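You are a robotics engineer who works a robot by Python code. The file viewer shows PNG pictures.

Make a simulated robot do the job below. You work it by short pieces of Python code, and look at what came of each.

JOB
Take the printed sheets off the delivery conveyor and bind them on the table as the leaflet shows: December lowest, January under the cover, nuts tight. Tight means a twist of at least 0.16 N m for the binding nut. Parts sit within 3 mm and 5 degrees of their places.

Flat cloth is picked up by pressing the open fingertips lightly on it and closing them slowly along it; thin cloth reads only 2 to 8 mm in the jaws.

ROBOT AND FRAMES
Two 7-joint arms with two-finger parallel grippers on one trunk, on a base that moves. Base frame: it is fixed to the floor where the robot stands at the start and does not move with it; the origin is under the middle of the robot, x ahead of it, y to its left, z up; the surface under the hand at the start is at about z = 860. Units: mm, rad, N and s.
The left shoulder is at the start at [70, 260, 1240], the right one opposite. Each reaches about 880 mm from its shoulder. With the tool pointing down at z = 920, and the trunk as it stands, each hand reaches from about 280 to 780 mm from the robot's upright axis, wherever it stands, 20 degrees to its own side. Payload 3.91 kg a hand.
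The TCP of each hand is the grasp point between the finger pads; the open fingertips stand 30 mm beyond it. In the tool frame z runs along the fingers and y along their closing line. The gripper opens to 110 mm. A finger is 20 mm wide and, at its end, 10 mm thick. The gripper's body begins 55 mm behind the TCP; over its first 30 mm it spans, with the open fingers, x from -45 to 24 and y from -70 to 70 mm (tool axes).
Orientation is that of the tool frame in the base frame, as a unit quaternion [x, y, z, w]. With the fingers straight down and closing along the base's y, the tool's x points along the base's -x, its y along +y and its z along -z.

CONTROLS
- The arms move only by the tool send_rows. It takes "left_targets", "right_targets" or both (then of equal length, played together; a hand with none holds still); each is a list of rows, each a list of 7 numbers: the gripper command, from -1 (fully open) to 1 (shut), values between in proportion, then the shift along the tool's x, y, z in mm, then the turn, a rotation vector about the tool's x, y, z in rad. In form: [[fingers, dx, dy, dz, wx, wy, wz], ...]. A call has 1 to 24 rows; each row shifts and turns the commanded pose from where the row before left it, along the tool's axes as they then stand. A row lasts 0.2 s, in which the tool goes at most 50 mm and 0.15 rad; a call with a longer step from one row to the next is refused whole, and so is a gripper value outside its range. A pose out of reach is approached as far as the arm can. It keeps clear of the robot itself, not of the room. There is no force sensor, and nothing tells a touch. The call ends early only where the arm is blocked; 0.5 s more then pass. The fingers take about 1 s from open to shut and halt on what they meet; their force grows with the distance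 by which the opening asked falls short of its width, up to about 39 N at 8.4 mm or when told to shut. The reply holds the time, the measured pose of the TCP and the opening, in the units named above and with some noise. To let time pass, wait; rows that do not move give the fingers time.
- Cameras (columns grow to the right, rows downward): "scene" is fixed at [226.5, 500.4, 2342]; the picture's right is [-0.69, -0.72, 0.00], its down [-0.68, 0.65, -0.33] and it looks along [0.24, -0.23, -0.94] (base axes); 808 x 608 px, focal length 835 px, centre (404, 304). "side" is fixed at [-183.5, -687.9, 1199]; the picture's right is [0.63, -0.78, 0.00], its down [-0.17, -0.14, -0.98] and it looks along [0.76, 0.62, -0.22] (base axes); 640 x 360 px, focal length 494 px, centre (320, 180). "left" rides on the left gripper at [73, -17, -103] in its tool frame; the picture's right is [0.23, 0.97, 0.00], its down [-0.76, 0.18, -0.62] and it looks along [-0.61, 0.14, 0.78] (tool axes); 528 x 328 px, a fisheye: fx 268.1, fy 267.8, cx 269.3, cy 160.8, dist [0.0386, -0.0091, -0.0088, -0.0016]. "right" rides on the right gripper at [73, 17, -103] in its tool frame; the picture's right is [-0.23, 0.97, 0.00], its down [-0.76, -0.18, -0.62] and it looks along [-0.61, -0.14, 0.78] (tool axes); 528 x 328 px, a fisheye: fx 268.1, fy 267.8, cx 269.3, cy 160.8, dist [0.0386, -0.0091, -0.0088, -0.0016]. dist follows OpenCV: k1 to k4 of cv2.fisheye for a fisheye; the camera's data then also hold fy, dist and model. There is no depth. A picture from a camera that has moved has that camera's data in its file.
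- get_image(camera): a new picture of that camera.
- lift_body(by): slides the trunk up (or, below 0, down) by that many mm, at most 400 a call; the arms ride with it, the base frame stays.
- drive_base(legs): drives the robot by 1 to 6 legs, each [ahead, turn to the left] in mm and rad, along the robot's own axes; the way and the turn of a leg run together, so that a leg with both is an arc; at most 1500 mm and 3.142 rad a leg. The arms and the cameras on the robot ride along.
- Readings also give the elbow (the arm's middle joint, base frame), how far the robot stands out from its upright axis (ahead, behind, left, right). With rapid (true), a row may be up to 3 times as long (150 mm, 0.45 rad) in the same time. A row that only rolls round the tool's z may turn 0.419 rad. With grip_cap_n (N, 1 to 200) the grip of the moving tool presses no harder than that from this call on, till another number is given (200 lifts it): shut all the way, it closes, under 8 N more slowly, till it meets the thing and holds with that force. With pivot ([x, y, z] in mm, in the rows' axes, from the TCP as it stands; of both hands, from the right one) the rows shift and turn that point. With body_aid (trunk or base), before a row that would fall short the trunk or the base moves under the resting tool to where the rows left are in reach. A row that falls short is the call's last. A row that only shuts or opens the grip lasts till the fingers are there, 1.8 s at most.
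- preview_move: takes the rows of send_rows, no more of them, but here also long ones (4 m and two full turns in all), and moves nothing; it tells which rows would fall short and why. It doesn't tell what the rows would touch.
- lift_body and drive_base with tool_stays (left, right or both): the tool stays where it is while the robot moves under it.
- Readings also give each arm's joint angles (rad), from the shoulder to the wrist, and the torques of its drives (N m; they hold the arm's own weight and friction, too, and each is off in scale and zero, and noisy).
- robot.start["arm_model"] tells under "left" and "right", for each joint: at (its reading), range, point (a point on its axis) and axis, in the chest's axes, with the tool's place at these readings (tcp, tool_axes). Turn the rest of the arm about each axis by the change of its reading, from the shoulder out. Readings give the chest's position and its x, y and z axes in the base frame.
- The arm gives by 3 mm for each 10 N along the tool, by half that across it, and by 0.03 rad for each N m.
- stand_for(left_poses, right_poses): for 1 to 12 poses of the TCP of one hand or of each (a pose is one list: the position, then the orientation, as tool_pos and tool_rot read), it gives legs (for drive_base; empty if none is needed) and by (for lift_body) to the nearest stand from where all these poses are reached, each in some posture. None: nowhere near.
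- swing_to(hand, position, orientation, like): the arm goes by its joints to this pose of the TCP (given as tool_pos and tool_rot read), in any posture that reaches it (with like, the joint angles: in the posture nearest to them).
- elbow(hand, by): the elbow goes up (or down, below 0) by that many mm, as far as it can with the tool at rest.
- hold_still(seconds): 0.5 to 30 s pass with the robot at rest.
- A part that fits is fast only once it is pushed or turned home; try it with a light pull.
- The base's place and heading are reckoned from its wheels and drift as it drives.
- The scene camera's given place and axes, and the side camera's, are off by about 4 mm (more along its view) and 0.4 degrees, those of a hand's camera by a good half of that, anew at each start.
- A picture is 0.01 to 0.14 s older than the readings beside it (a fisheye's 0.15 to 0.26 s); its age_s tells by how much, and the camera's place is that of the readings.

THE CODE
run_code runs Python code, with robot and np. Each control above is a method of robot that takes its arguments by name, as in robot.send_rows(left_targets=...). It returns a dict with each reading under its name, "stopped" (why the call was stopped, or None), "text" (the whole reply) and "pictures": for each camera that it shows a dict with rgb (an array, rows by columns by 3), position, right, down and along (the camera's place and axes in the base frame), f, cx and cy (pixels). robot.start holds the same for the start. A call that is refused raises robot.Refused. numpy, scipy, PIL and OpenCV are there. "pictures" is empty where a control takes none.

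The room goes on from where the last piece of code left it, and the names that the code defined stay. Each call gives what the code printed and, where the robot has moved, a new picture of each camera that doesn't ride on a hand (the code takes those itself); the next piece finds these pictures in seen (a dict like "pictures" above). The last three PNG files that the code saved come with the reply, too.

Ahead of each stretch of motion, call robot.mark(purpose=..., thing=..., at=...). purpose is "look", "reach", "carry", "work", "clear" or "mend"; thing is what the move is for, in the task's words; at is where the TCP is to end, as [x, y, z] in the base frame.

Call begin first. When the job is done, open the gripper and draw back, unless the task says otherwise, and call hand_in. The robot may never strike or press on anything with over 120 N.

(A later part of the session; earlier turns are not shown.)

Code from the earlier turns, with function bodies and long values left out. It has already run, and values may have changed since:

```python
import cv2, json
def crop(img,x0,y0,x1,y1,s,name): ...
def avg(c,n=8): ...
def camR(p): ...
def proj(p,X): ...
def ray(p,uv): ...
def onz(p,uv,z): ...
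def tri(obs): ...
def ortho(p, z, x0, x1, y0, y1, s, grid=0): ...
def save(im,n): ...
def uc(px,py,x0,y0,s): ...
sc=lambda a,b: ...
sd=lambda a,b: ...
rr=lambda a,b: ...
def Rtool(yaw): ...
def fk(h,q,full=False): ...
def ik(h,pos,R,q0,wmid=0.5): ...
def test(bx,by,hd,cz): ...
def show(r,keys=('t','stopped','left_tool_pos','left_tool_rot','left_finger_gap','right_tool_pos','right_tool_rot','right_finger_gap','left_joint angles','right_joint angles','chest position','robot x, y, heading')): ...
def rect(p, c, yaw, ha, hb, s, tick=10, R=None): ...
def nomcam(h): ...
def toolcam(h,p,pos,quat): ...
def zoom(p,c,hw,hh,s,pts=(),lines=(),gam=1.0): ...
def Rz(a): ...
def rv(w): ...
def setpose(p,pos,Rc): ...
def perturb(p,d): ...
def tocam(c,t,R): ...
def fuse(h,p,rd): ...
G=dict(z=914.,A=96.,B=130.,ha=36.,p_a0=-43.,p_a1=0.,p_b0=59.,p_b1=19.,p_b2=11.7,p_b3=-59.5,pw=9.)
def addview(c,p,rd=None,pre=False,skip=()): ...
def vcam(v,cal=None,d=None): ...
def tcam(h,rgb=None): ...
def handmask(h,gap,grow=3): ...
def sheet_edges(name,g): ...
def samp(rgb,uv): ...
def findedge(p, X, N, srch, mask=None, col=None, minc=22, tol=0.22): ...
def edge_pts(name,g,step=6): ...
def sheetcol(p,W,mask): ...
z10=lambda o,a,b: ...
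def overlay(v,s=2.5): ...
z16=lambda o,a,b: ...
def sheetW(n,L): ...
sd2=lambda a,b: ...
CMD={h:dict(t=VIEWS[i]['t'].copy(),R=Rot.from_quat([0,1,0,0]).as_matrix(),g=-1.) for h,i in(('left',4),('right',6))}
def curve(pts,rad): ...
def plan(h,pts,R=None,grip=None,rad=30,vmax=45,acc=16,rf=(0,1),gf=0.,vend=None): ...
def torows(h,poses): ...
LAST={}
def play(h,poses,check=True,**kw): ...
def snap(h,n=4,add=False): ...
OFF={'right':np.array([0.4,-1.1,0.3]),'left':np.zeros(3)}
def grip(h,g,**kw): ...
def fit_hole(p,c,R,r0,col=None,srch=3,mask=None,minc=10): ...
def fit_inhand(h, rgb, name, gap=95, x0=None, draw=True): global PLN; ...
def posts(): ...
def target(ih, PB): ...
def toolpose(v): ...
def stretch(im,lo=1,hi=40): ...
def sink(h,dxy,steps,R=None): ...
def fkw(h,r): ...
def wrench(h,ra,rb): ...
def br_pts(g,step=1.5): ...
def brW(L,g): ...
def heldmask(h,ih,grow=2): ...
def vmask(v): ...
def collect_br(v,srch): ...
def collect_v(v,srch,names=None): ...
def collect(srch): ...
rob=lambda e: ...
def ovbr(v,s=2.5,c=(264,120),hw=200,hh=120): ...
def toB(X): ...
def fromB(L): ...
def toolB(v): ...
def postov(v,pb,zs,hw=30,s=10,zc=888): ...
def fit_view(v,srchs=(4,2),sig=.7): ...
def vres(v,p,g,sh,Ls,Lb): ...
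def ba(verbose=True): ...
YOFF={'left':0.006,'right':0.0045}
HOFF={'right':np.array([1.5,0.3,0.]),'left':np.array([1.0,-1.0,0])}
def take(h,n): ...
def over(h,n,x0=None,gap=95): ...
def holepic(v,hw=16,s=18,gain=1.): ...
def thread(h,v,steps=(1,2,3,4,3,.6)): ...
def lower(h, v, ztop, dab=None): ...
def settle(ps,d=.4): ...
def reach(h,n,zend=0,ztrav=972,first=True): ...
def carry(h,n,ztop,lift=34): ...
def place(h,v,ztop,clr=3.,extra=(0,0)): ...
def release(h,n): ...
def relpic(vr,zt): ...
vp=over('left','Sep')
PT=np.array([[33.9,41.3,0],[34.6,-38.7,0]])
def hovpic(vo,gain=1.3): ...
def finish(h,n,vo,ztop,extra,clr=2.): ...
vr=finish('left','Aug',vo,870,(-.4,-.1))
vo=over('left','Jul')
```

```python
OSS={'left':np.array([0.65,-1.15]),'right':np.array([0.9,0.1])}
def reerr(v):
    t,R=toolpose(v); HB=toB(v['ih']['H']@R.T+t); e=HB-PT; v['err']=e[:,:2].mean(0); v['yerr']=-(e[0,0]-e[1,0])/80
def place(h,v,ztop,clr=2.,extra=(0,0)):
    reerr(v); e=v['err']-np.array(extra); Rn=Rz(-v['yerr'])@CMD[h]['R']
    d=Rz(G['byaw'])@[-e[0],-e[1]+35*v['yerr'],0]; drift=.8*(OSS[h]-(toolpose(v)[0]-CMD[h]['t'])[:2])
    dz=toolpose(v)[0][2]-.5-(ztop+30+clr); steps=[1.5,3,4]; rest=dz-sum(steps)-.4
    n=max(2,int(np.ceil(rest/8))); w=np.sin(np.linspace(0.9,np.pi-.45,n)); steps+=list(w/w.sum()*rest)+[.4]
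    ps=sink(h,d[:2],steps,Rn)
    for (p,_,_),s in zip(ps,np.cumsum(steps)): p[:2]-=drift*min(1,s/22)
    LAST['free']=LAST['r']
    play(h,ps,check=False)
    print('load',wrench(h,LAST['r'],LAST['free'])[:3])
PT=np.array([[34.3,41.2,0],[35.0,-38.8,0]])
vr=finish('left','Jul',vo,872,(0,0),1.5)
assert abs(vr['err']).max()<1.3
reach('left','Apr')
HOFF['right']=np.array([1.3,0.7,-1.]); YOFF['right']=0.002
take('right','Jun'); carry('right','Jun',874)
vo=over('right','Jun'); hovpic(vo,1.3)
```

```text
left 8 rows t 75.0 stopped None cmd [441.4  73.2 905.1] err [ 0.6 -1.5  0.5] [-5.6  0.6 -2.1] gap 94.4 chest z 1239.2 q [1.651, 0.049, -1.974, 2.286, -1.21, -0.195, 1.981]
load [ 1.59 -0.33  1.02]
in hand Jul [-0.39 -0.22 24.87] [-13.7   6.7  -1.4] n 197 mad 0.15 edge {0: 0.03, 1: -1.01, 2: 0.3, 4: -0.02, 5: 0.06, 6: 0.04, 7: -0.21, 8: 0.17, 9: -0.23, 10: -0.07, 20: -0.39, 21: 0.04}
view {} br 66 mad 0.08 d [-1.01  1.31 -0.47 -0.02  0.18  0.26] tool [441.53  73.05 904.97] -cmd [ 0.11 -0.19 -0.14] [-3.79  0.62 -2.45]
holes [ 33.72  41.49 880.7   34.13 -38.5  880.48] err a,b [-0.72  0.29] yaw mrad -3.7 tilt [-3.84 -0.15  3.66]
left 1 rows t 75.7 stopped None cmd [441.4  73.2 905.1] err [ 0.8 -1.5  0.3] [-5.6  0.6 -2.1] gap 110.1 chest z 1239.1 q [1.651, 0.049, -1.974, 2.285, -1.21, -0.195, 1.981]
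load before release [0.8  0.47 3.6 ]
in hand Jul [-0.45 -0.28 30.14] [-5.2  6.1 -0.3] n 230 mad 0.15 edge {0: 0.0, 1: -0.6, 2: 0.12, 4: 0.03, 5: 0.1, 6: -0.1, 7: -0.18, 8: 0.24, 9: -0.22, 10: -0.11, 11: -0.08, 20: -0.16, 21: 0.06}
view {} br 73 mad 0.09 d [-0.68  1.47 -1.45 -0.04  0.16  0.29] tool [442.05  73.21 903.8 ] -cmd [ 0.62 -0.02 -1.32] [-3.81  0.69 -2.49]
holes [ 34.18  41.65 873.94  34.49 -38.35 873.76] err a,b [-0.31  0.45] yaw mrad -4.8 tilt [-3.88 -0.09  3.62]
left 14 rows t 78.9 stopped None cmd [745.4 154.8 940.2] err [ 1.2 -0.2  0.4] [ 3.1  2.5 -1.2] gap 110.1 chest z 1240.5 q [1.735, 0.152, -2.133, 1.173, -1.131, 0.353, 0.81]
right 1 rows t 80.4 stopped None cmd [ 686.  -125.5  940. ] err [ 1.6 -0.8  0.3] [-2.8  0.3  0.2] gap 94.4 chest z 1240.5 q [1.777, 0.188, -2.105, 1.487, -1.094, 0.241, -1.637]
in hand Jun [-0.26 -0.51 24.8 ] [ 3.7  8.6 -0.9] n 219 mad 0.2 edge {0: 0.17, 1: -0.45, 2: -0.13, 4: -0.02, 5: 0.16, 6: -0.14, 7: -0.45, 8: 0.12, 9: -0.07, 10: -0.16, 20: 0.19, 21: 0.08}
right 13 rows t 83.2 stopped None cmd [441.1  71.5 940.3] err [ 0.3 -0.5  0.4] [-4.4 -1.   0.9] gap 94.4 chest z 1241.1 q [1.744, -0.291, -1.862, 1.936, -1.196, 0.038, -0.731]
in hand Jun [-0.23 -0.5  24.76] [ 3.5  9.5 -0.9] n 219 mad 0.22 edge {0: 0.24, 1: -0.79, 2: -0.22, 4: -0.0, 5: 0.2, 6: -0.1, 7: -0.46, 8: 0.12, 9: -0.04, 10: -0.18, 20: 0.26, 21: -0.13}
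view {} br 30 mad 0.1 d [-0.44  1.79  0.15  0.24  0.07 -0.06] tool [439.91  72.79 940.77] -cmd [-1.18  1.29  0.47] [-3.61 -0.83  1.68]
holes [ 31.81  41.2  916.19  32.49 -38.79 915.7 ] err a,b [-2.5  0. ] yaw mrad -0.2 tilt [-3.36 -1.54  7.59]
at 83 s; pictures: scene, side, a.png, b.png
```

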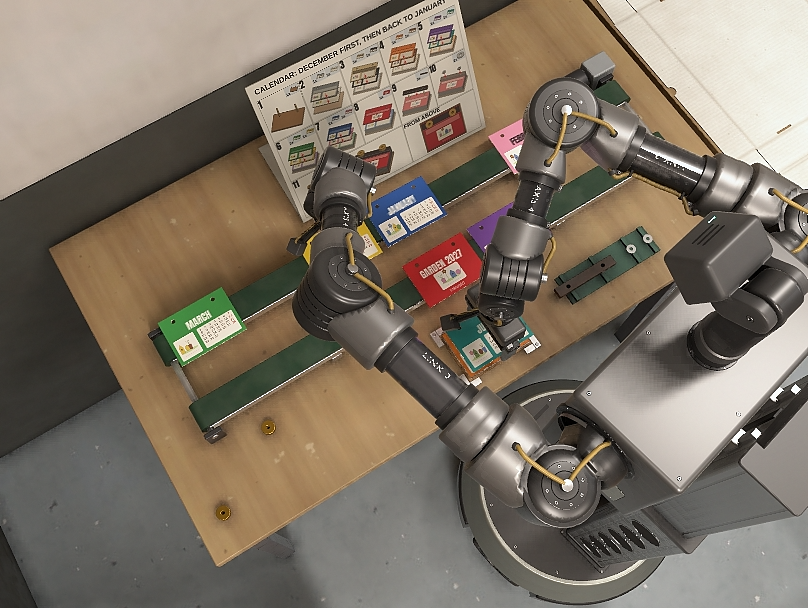

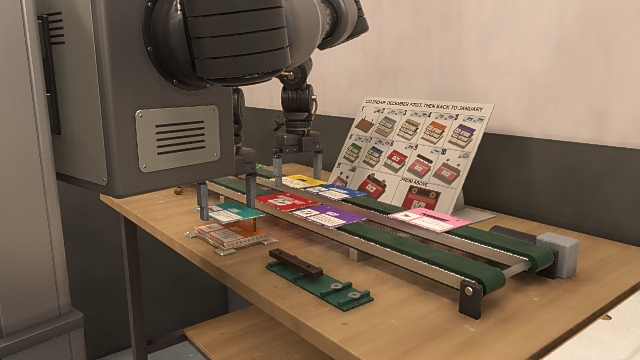

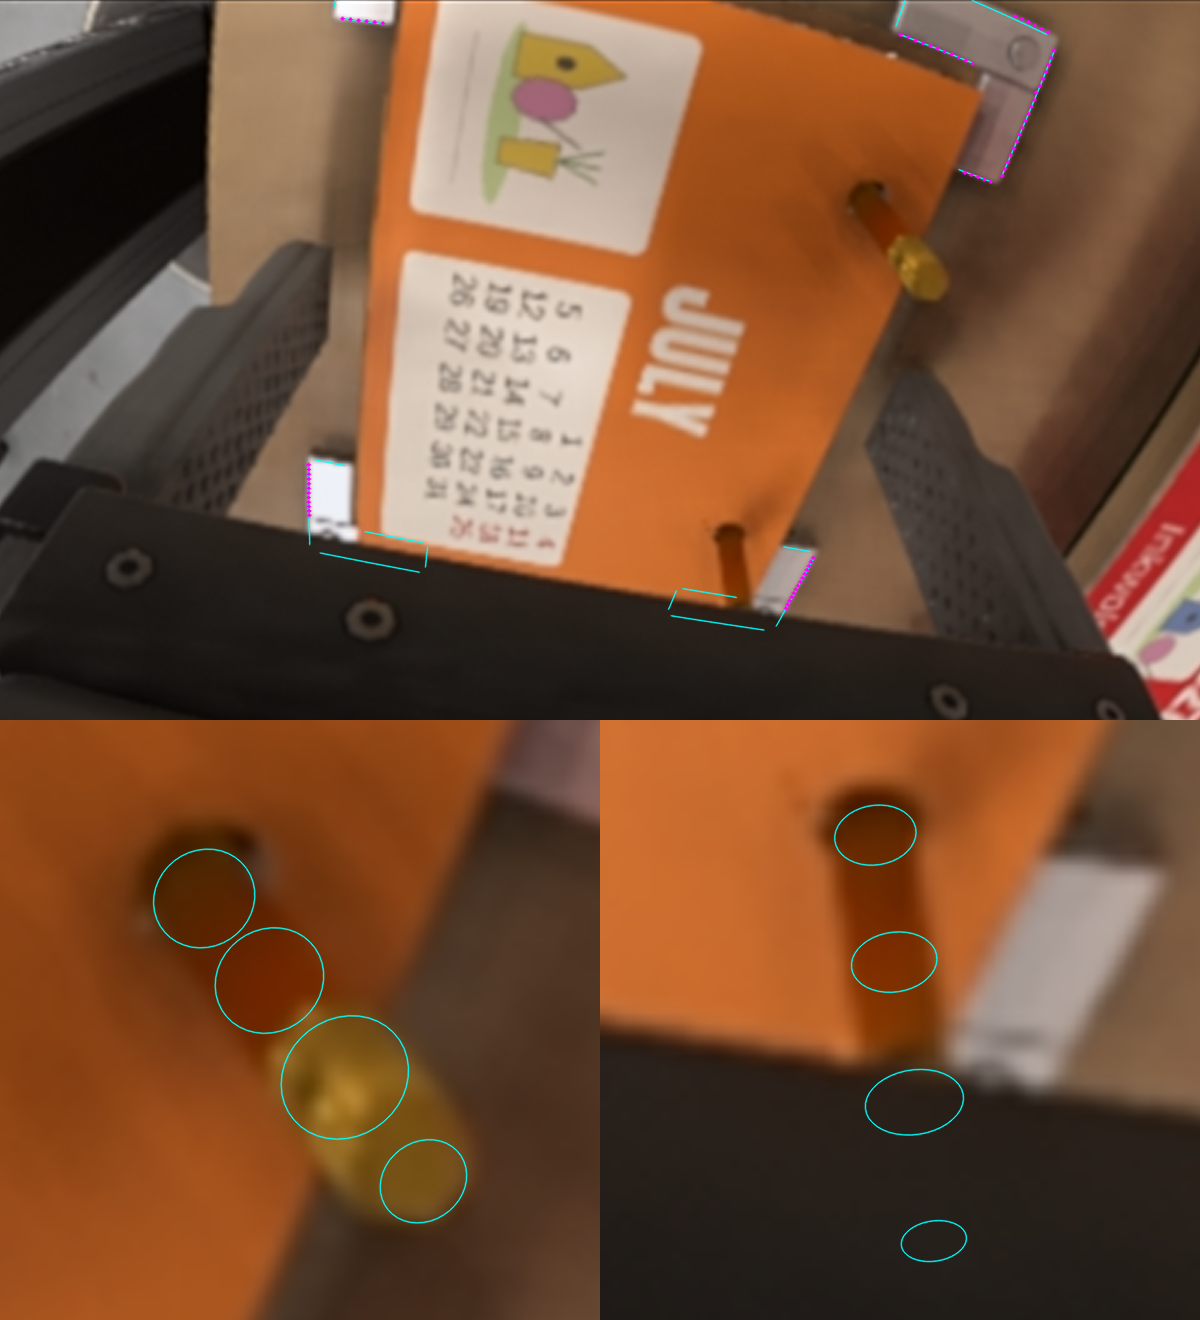

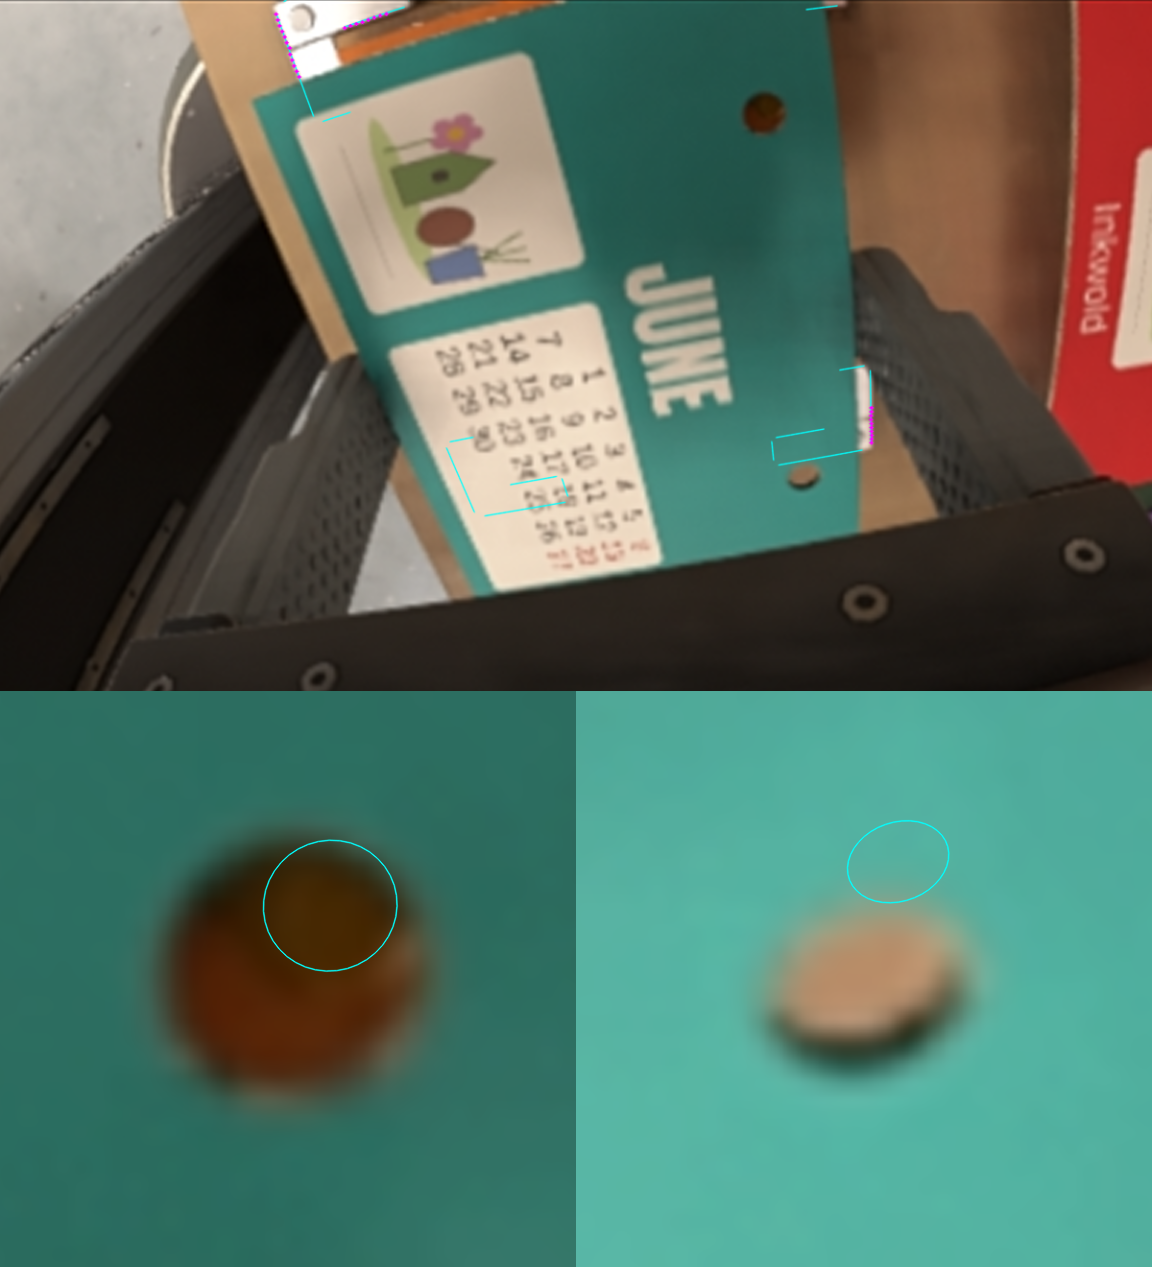

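```python
def place(h,v,ztop,clr=2.,extra=(0,0)):
    reerr(v); e=v['err']-np.array(extra); Rn=Rz(-v['yerr'])@CMD[h]['R']
    d=Rz(G['byaw'])@[-e[0],-e[1]+35*v['yerr'],0]; drift=.45*(OSS[h]-(toolpose(v)[0]-CMD[h]['t'])[:2])
    dz=toolpose(v)[0][2]-.5-(ztop+30+clr); steps=[1.2,2.8,4]; rest=dz-sum(steps)-.4
    n=max(2,int(np.ceil(rest/8))); w=np.sin(np.linspace(0.9,np.pi-.45,n)); steps+=list(w/w.sum()*rest)+[.4]
    ps=sink(h,d[:2],steps,Rn)
    for (p,_,_),s in zip(ps,np.cumsum(steps)): p[:2]-=drift*min(1,s/22)
    LAST['free']=LAST['r']
    play(h,ps,check=False)
    print('load',wrench(h,LAST['r'],LAST['free'])[:3])
PT=np.array([[34.15,41.2,0],[34.95,-38.8,0]])
vr=finish('right','Jun',vo,874,(0,0),1.5)
assert abs(vr['err']).max()<1.3
HOFF['right']=np.array([0.3,1.0,-.5])
reach('right','May')
take('right','May'); carry('right','May',876)
vo=over('right','May'); hovpic(vo,1.5)
```

```text
right 8 rows t 85.0 stopped None cmd [442.5  71.5 905.5] err [ 0.8 -0.2  0.7] [ 2.8 -0.3 -0.6] gap 93.2 chest z 1241.2 q [1.676, -0.298, -1.929, 1.894, -1.171, -0.026, -0.771]
load [ 1.31 -0.96  5.98]
in hand Jun [-1.01 -1.82 27.04] [-0.4  6.2  4.3] n 125 mad 0.15 edge {0: -0.45, 1: -1.28, 2: 0.27, 4: -0.0, 5: 0.01, 6: -0.02, 7: -0.11, 8: 0.64, 20: 0.52, 21: -2.24}
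view {} br 66 mad 0.08 d [ 0.36  0.19 -0.26 -0.23  0.02 -0.3 ] tool [442.98  71.82 906.36] -cmd [0.48 0.34 0.83] [ 3.29 -0.3  -0.08]
holes [ 33.86  40.07 879.7   34.1  -39.92 878.95] err a,b [-0.57 -1.12] yaw mrad -7.0 tilt [3.28 0.37 7.33]
right 1 rows t 85.6 stopped None cmd [442.5  71.5 905.5] err [ 1.2  0.6 -0.5] [ 1.5  1.3 -0.6] gap 110.0 chest z 1240.9 q [1.67, -0.298, -1.932, 1.89, -1.168, -0.03, -0.775]
load before release [-1.21 -0.51  7.77]
in hand Jun [-0.59 -2.19 29.52] [-14.9   2.8  -6.1] n 242 mad 0.22 edge {0: 0.19, 1: -0.45, 2: -0.15, 4: 0.01, 5: 0.21, 6: -0.36, 7: -0.52, 8: 0.02, 9: -0.12, 10: -0.1, 11: -0.0, 20: -0.07, 21: -0.04}
view {} br 74 mad 0.07 d [ 0.4   0.01  0.23 -0.11  0.01 -0.02] tool [443.57  71.65 905.11] -cmd [ 1.08  0.16 -0.42] [ 2.43  1.31 -0.24]
holes [ 33.65  40.77 876.26  34.71 -39.22 875.86] err a,b [-0.37 -0.42] yaw mrad 3.3 tilt [2.12 1.78 7.17]
right 11 rows t 88.3 stopped None cmd [548.6 -96.9 940. ] err [ 1.1 -0.5 -1.1] [ 2.8 -0.3  1.2] gap 110.0 chest z 1242.2 q [1.752, 0.216, -1.972, 2.025, -1.168, 0.005, -1.166]
right 1 rows t 89.9 stopped None cmd [548.6 -96.9 940. ] err [ 1.6 -0.2 -1. ] [0.  0.  1.2] gap 94.5 chest z 1242.2 q [1.752, 0.215, -1.97, 2.023, -1.169, 0.007, -1.168]
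in hand May [-1.07 -0.52 25.97] [-4.5  3.2  1. ] n 221 mad 0.18 edge {0: 0.2, 1: -0.87, 2: 0.03, 4: 0.02, 5: 0.17, 6: -0.09, 7: -0.28, 8: 0.24, 9: -0.08, 10: -0.1, 20: 0.15, 21: -0.06}
right 11 rows t 92.4 stopped None cmd [442.2  72.  941. ] err [ 0.6  0.5 -0.6] [ 1.5  1.3 -2.2] gap 94.5 chest z 1238.4 q [1.758, -0.288, -1.864, 1.937, -1.183, 0.047, -0.735]
in hand May [-1.09 -0.51 25.88] [-7.6  4.5  1.1] n 209 mad 0.22 edge {0: 0.26, 1: -0.9, 2: -0.2, 4: 0.04, 5: 0.18, 6: -0.1, 7: -0.35, 8: 0.16, 9: 0.03, 10: -0.17, 20: 0.11, 21: -0.15}
view {} br 38 mad 0.07 d [ 0.3   0.63  0.96  0.09 -0.03  0.24] tool [441.89  73.03 941.22] -cmd [-0.26  1.06  0.25] [ 1.49  0.94 -0.16]
holes [ 33.65  41.08 915.8   34.27 -38.92 915.34] err a,b [-0.59 -0.12] yaw mrad -2.3 tilt [1.27 1.22 8.86]
at 92 s; pictures: scene, side, a.png, b.png
```

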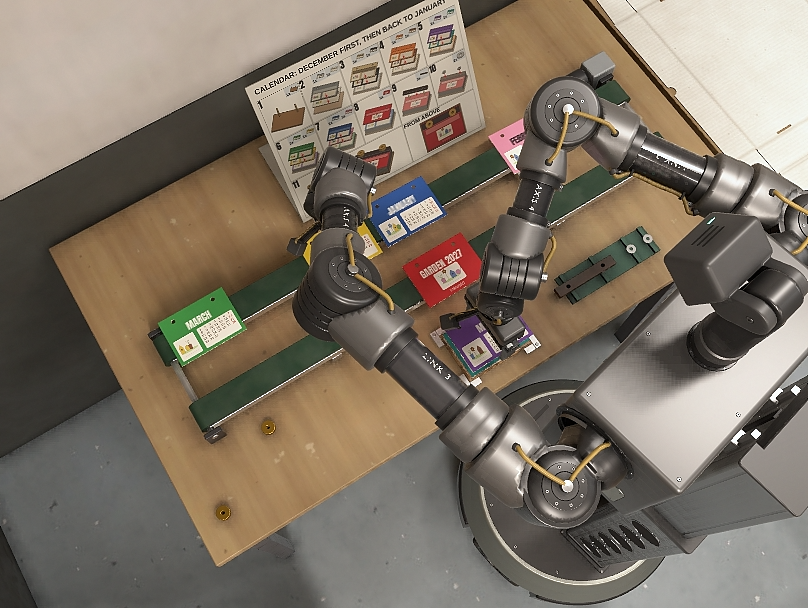

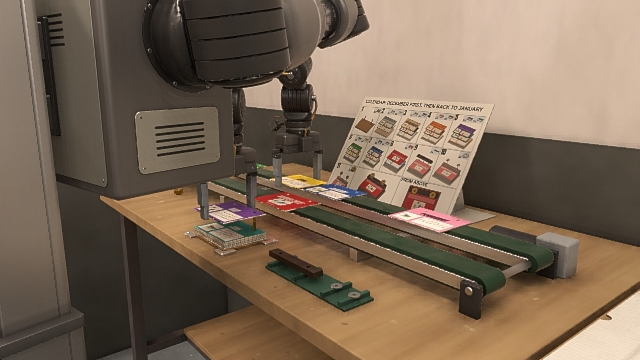

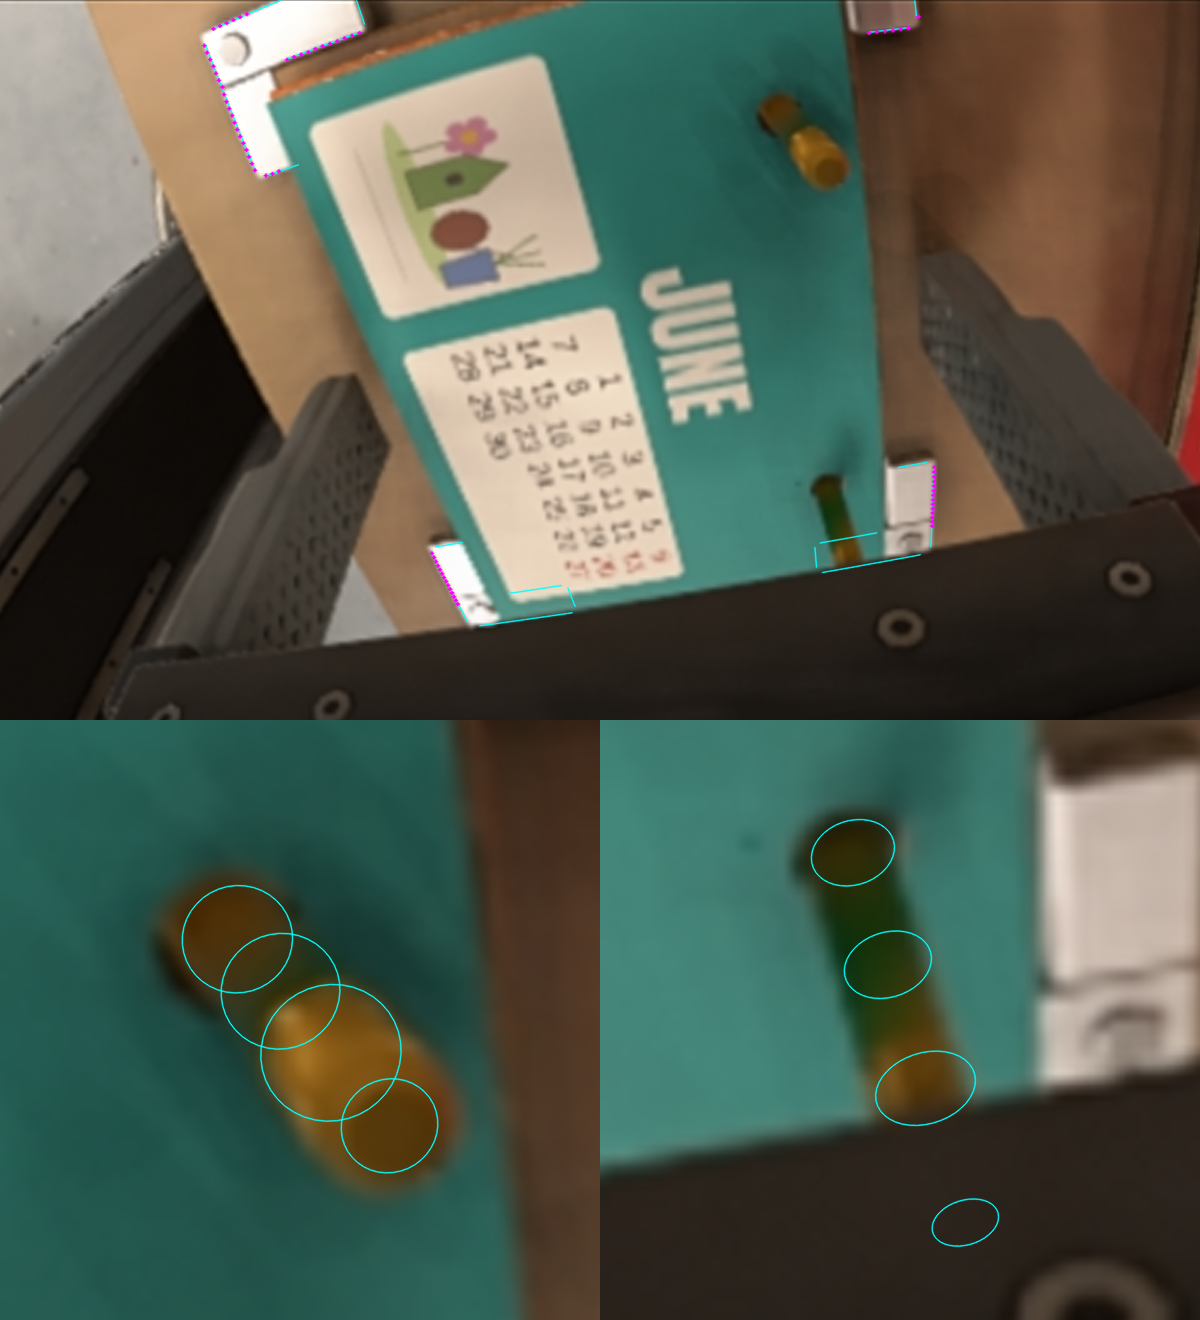

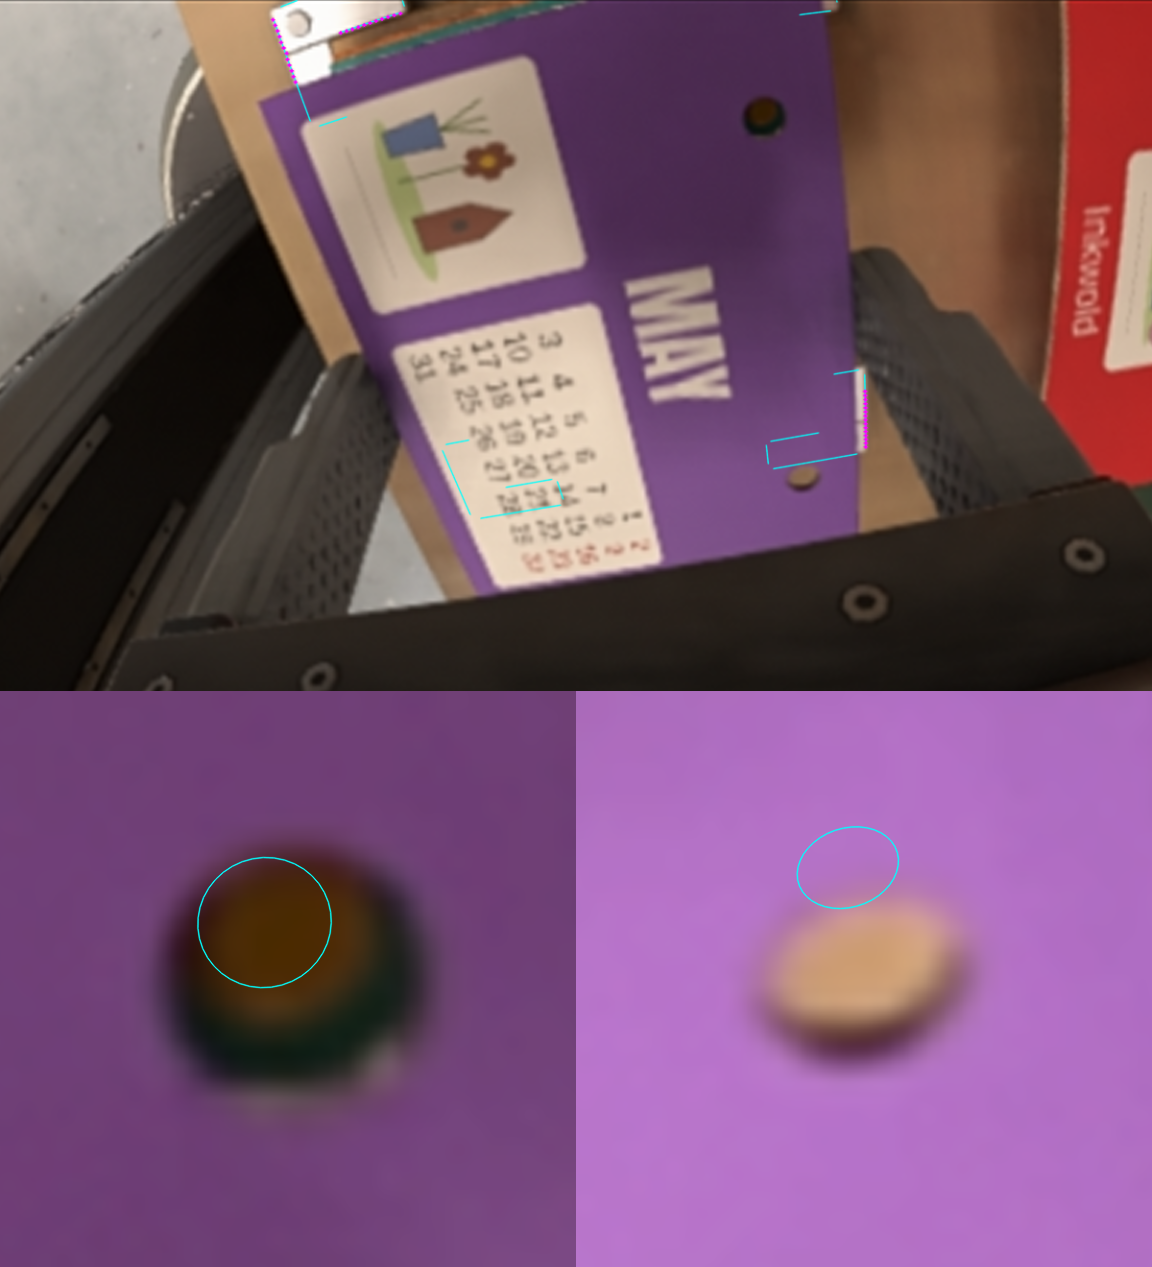

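```python
DRIFT=.85
def place(h,v,ztop,clr=2.,extra=(0,0)):
    reerr(v); e=v['err']-np.array(extra); Rn=Rz(-v['yerr'])@CMD[h]['R']
    d=Rz(G['byaw'])@[-e[0],-e[1]+35*v['yerr'],0]; drift=DRIFT*(OSS[h]-(toolpose(v)[0]-CMD[h]['t'])[:2])
    dz=toolpose(v)[0][2]-.5-(ztop+30+clr); steps=[1.2,2.8,4]; rest=dz-sum(steps)-.4
    n=max(2,int(np.ceil(rest/8))); w=np.sin(np.linspace(0.9,np.pi-.45,n)); steps+=list(w/w.sum()*rest)+[.4]
    ps=sink(h,d[:2],steps,Rn)
    for (p,_,_),s in zip(ps,np.cumsum(steps)): p[:2]-=drift*min(1,.3+s/14)
    LAST['free']=LAST['r']
    play(h,ps,check=False)
    print('load',wrench(h,LAST['r'],LAST['free'])[:3])
OSS={'left':np.array([0.6,-0.8]),'right':np.array([0.8,0.05])}
PT=np.array([[34.15,41.1,0],[34.95,-38.9,0]])
vr=finish('right','May',vo,876,(0,0),1.5)
assert abs(vr['err']).max()<1.3
reach('right','Feb')
HOFF['left']=np.array([0.6,0.,-1.2]); YOFF['left']=0.002
take('left','Apr'); carry('left','Apr',878)
vo=over('left','Apr'); hovpic(vo,1.2)
```

```text
right 8 rows t 94.4 stopped None cmd [441.8  72.7 907.7] err [ 1.6 -0.4  2.2] [ 4.1 -1.8 -4.5] gap 94.0 chest z 1238.4 q [1.689, -0.302, -1.927, 1.897, -1.161, -0.017, -0.766]
load [ 2.57 -0.57  3.12]
in hand May [-1.27 -0.58 21.9 ] [-84.7   3.9   5.9] n 205 mad 0.19 edge {0: 0.37, 1: -1.07, 2: -0.07, 4: 0.29, 5: 0.15, 6: -0.07, 7: -0.09, 8: 0.13, 9: 0.06, 10: -0.23, 20: -0.11, 21: -0.0}
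view {} br 70 mad 0.09 d [-0.11  1.35 -1.62  0.07  0.02 -0.02] tool [442.53  73.57 908.34] -cmd [0.72 0.92 0.59] [ 4.76 -1.58 -2.21]
holes [ 34.2   41.45 889.81  34.46 -38.55 889.07] err a,b [-0.22  0.35] yaw mrad -6.7 tilt [ 4.98 -0.6   9.06]
right 1 rows t 95.3 stopped None cmd [441.8  72.7 907.7] err [ 0.3 -1.1 -0.5] [ 1.3 -1.5 -1.7] gap 109.9 chest z 1238.3 q [1.686, -0.302, -1.93, 1.897, -1.161, -0.021, -0.766]
load before release [ 0.26 -1.41  6.84]
in hand May [-1.9  -0.63 27.69] [-12.8   6.8  12.5] n 234 mad 0.2 edge {0: 0.07, 1: -0.43, 2: -0.05, 4: 0.03, 5: 0.17, 6: -0.31, 7: -0.54, 8: 0.06, 9: -0.11, 10: -0.05, 20: -0.44, 21: -0.08}
view {} br 75 mad 0.08 d [ 0.76  1.41 -1.76 -0.16 -0.03 -0.46] tool [442.73  73.71 905.39] -cmd [ 0.91  1.05 -2.36] [ 3.6  -1.33 -1.3 ]
holes [ 34.67  40.81 878.59  34.48 -39.19 877.74] err a,b [ 0.03 -0.29] yaw mrad -12.5 tilt [ 3.79 -0.59  9.97]
right 16 rows t 98.8 stopped None cmd [ 656.8 -266.   940. ] err [ 2.3  0.4 -0.1] [-1.2  1.6 -0. ] gap 109.9 chest z 1238.9 q [1.81, 0.543, -2.126, 1.716, -1.121, 0.141, -1.756]
left 1 rows t 100.4 stopped None cmd [745.4 154.8 940.2] err [2.  0.4 0.5] [ 3.1  2.5 -1.2] gap 94.4 chest z 1238.9 q [1.737, 0.152, -2.133, 1.171, -1.133, 0.356, 0.808]
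in hand Apr [-1.86 -0.18 25.43] [-9.1  5.5 -5.1] n 209 mad 0.15 edge {0: 0.08, 1: -0.74, 2: 0.12, 4: 0.0, 5: 0.09, 6: -0.05, 7: -0.33, 8: 0.15, 9: -0.25, 10: -0.07, 20: 0.23, 21: 0.19}
left 13 rows t 103.3 stopped None cmd [441.7  73.7 941.1] err [ 2.4 -0.1 -1.5] [-2.8  0.3  1.1] gap 94.1 chest z 1243.8 q [1.721, 0.065, -1.916, 2.334, -1.22, -0.119, 2.018]
in hand Apr [-1.92 -0.22 25.46] [-6.2  3.6 -4.1] n 175 mad 0.11 edge {0: 0.03, 1: -1.25, 2: -0.03, 4: 0.02, 5: 0.05, 6: -0.08, 7: -0.14, 8: 0.14, 9: -0.19, 10: -0.13, 20: 0.07, 21: -0.03}
view {} br 32 mad 0.07 d [-1.03  0.91  0.13  0.07  0.16 -0.04] tool [443.23  74.67 939.73] -cmd [ 1.56  0.96 -1.41] [-2.41 -0.74  0.68]
holes [ 34.98  42.05 914.58  35.6  -37.95 914.48] err a,b [0.74 0.95] yaw mrad -2.3 tilt [-2.21 -1.22  3.55]
at 103 s; pictures: scene, side, a.png, b.png
```

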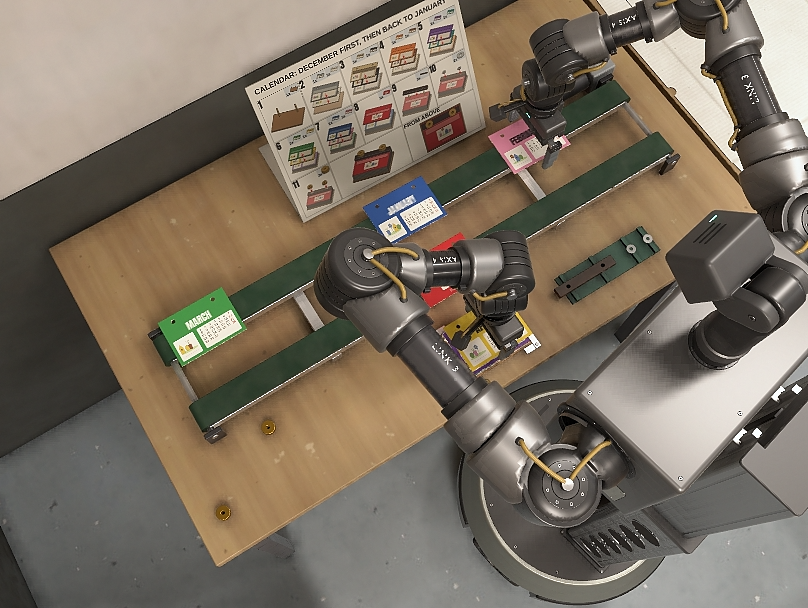

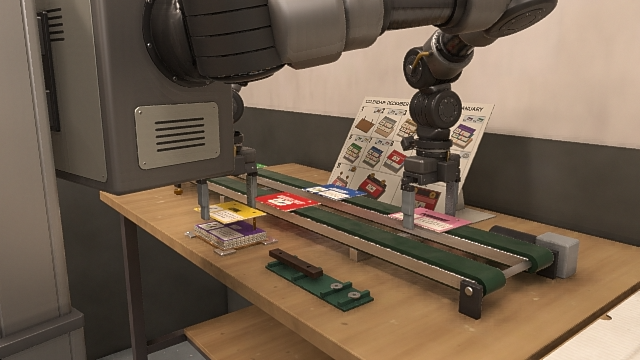

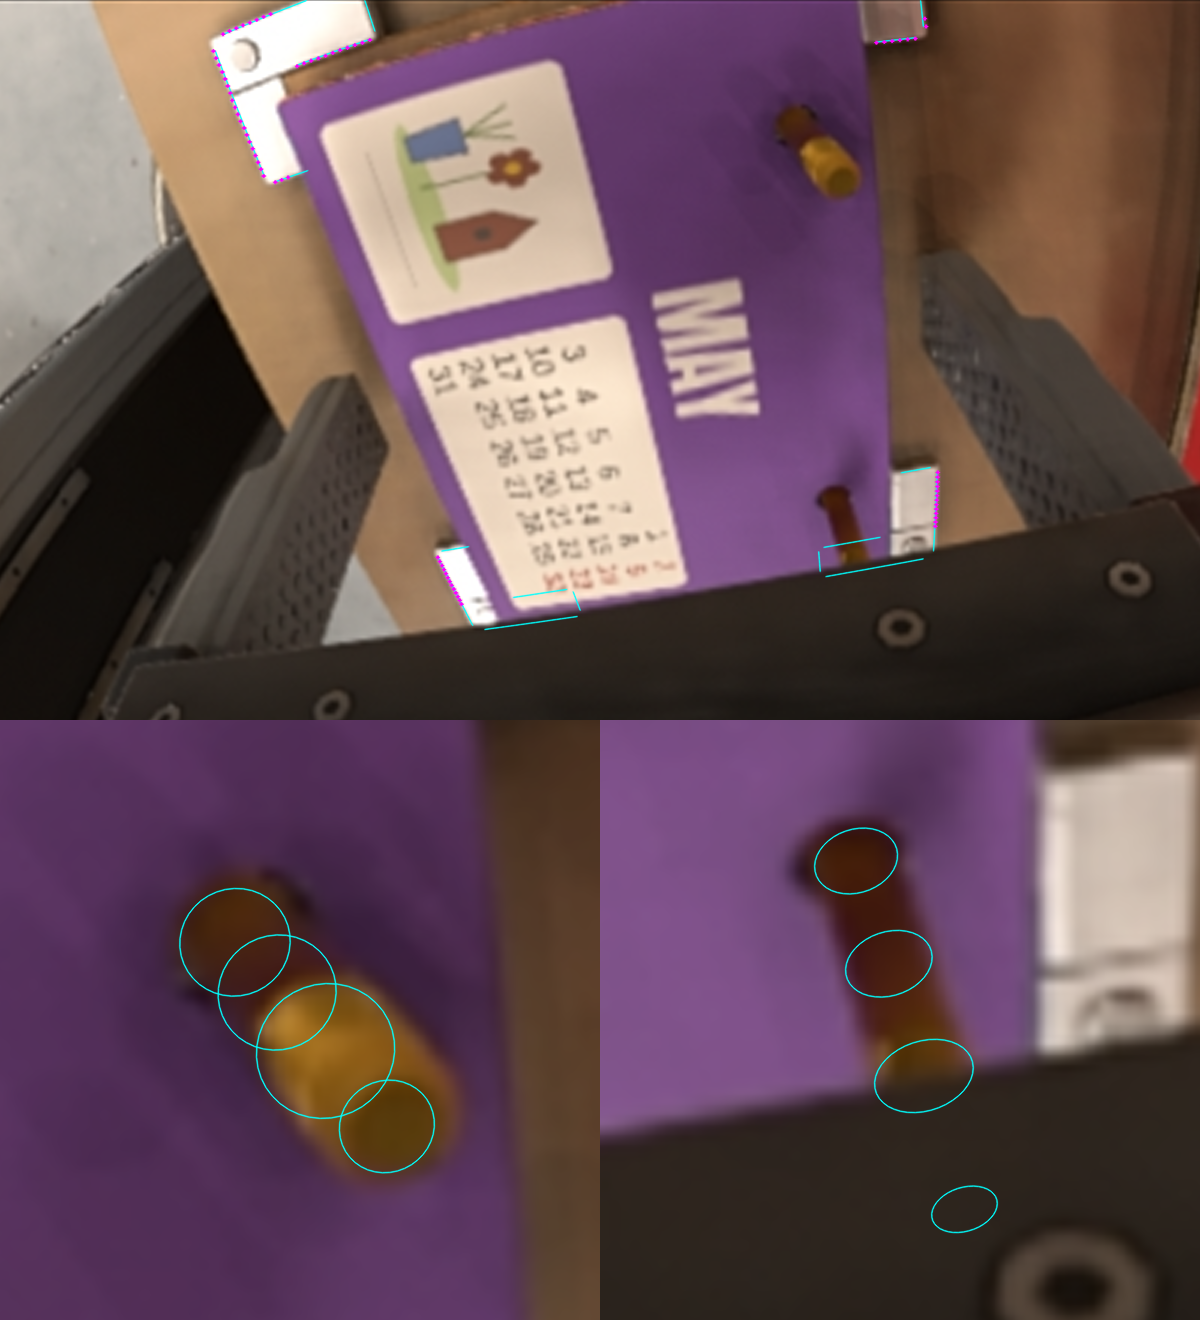

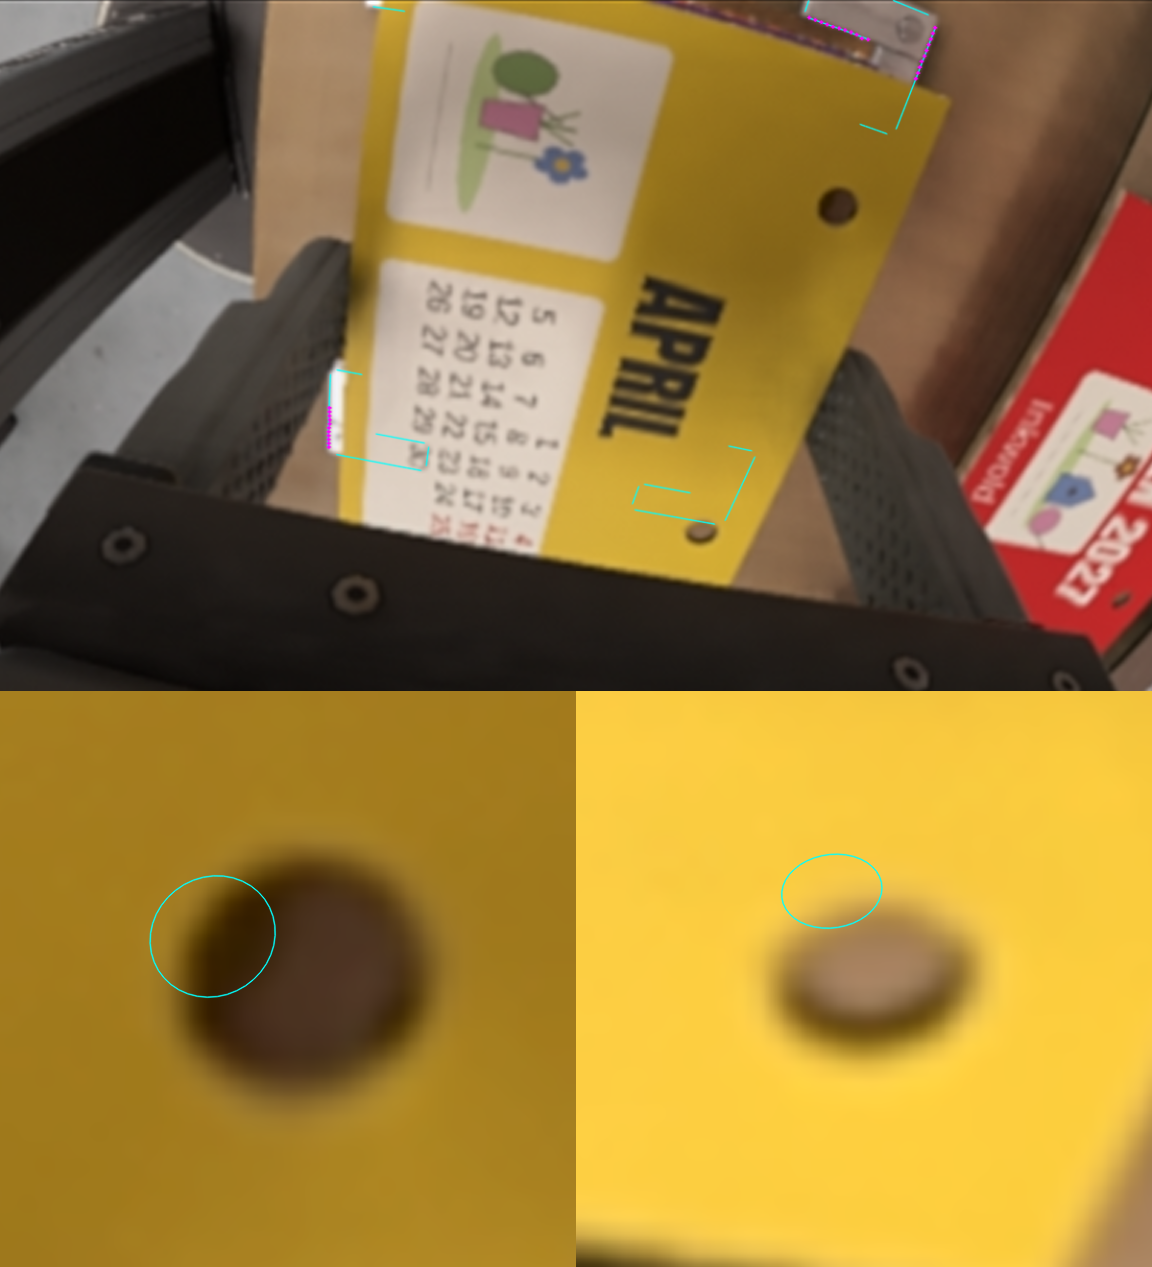

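```python
DRIFT=.6
PT=np.array([[34.15,41.1,0],[35.0,-38.9,0]])
def finish(h,n,vo,ztop,extra,clr=2.):
    place(h,vo,ztop,clr,extra)
    vp=over(h,n); LAST['vp']=vp
    assert abs(vp['err']).max()<2.5 and vp['zh']<ztop+17,'not down'
    vr=release(h,n); relpic(vr,ztop+2)
    assert abs(vr['zh']-ztop-2)<2.2 and abs(vr['ih']['x'][3:5]).max()<.035,'not flat'
    return vr
vr=finish('left','Apr',vo,878,(0,0),2)
assert abs(vr['err']).max()<1.3
OFF['left']=np.array([1.0,0.5,0.]); HOFF['left']=np.array([0.8,0.2,-1.3])
reach('left','Mar')
take('left','Mar'); carry('left','Mar',880)
vo=over('left','Mar'); hovpic(vo,1.5)
```

```text
left 7 rows t 104.9 stopped None cmd [441.3  73.9 911.9] err [ 0.9 -0.9 -0.6] [-4.1  1.8  5.3] gap 94.1 chest z 1243.8 q [1.648, 0.054, -1.963, 2.29, -1.222, -0.194, 1.988]
load [0.09 1.1  2.07]
in hand Apr [-1.94 -0.23 25.48] [-9.7  5.1 -4.4] n 204 mad 0.14 edge {0: 0.06, 1: -1.15, 2: 0.02, 4: -0.01, 5: 0.03, 6: -0.04, 7: -0.2, 8: 0.07, 9: -0.19, 10: -0.12, 20: -0.25, 21: 0.09}
view {} br 62 mad 0.16 d [-0.23  0.89  0.39 -0.17  0.08  0.23] tool [442.36  73.87 911.25] -cmd [ 1.03 -0.02 -0.66] [-3.31  0.37  4.35]
holes [ 34.    41.26 886.2   35.16 -38.73 886.06] err a,b [0.01 0.17] yaw mrad 3.9 tilt [-3.32 -0.3  10.15]
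left 1 rows t 105.8 stopped None cmd [441.3  73.9 911.9] err [ 1.1 -1.  -0.8] [-2.8  0.3  5.3] gap 109.9 chest z 1243.8 q [1.648, 0.054, -1.963, 2.288, -1.222, -0.194, 1.988]
load before release [0.38 2.09 3.42]
in hand Apr [-1.87 -0.22 30.35] [-7.1  5.8 -3.3] n 221 mad 0.14 edge {0: 0.07, 1: -0.88, 2: 0.11, 4: 0.02, 5: 0.07, 6: -0.05, 7: -0.22, 8: 0.2, 9: -0.21, 10: -0.08, 20: -0.22, 21: 0.03}
view {} br 78 mad 0.1 d [-0.26  0.84 -1.16 -0.17  0.11  0.42] tool [442.55  73.7  909.48] -cmd [ 1.22 -0.18 -2.43] [-2.63 -0.04  4.41]
holes [ 34.27  41.19 879.53  35.36 -38.81 879.28] err a,b [0.24 0.09] yaw mrad 3.0 tilt [-2.57 -0.57 10.21]
left 18 rows t 109.9 stopped None cmd [803.5 434.8 939.4] err [ 0.9 -3.3 -0.7] [0.  0.  4.4] gap 109.9 chest z 1245.1 q [1.599, 0.295, -2.506, 0.433, -1.093, 0.829, 0.138]
left 1 rows t 111.5 stopped None cmd [803.5 434.8 939.4] err [ 1.1 -0.8 -0.6] [0.  0.  4.4] gap 94.6 chest z 1245.1 q [1.599, 0.293, -2.519, 0.428, -1.084, 0.841, 0.143]
in hand Mar [ 0.16 -0.19 23.54] [5.4 6.  0.7] n 203 mad 0.14 edge {0: 0.03, 1: -1.2, 2: 0.15, 4: -0.01, 5: 0.0, 6: 0.01, 7: -0.28, 8: 0.16, 9: -0.21, 10: -0.03, 20: -0.02, 21: 0.03}
left 18 rows t 115.3 stopped None cmd [441.1  71.5 939.3] err [ 1.6  0.8 -0.8] [0.  0.  0.3] gap 94.6 chest z 1248.2 q [1.709, 0.049, -1.929, 2.325, -1.218, -0.133, 2.026]
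in hand Mar [ 0.02 -0.18 23.8 ] [4.6 3.9 0.1] n 209 mad 0.15 edge {0: 0.1, 1: -1.24, 2: -0.1, 4: -0.03, 5: 0.03, 6: -0.12, 7: -0.32, 8: -0.01, 9: -0.12, 10: -0.07, 20: 0.24, 21: -0.1}
view {} br 22 mad 0.08 d [-1.48 -0.16 -0.72 -0.07  0.24  0.14] tool [440.67  71.94 937.98] -cmd [-0.42  0.43 -1.36] [ 0.04  1.08 -0.96]
holes [ 32.99  40.85 914.13  33.65 -39.15 913.83] err a,b [-1.26 -0.25] yaw mrad -2.4 tilt [-0.18  1.06  8.34]
at 115 s; pictures: scene, side, a.png, b.png
```

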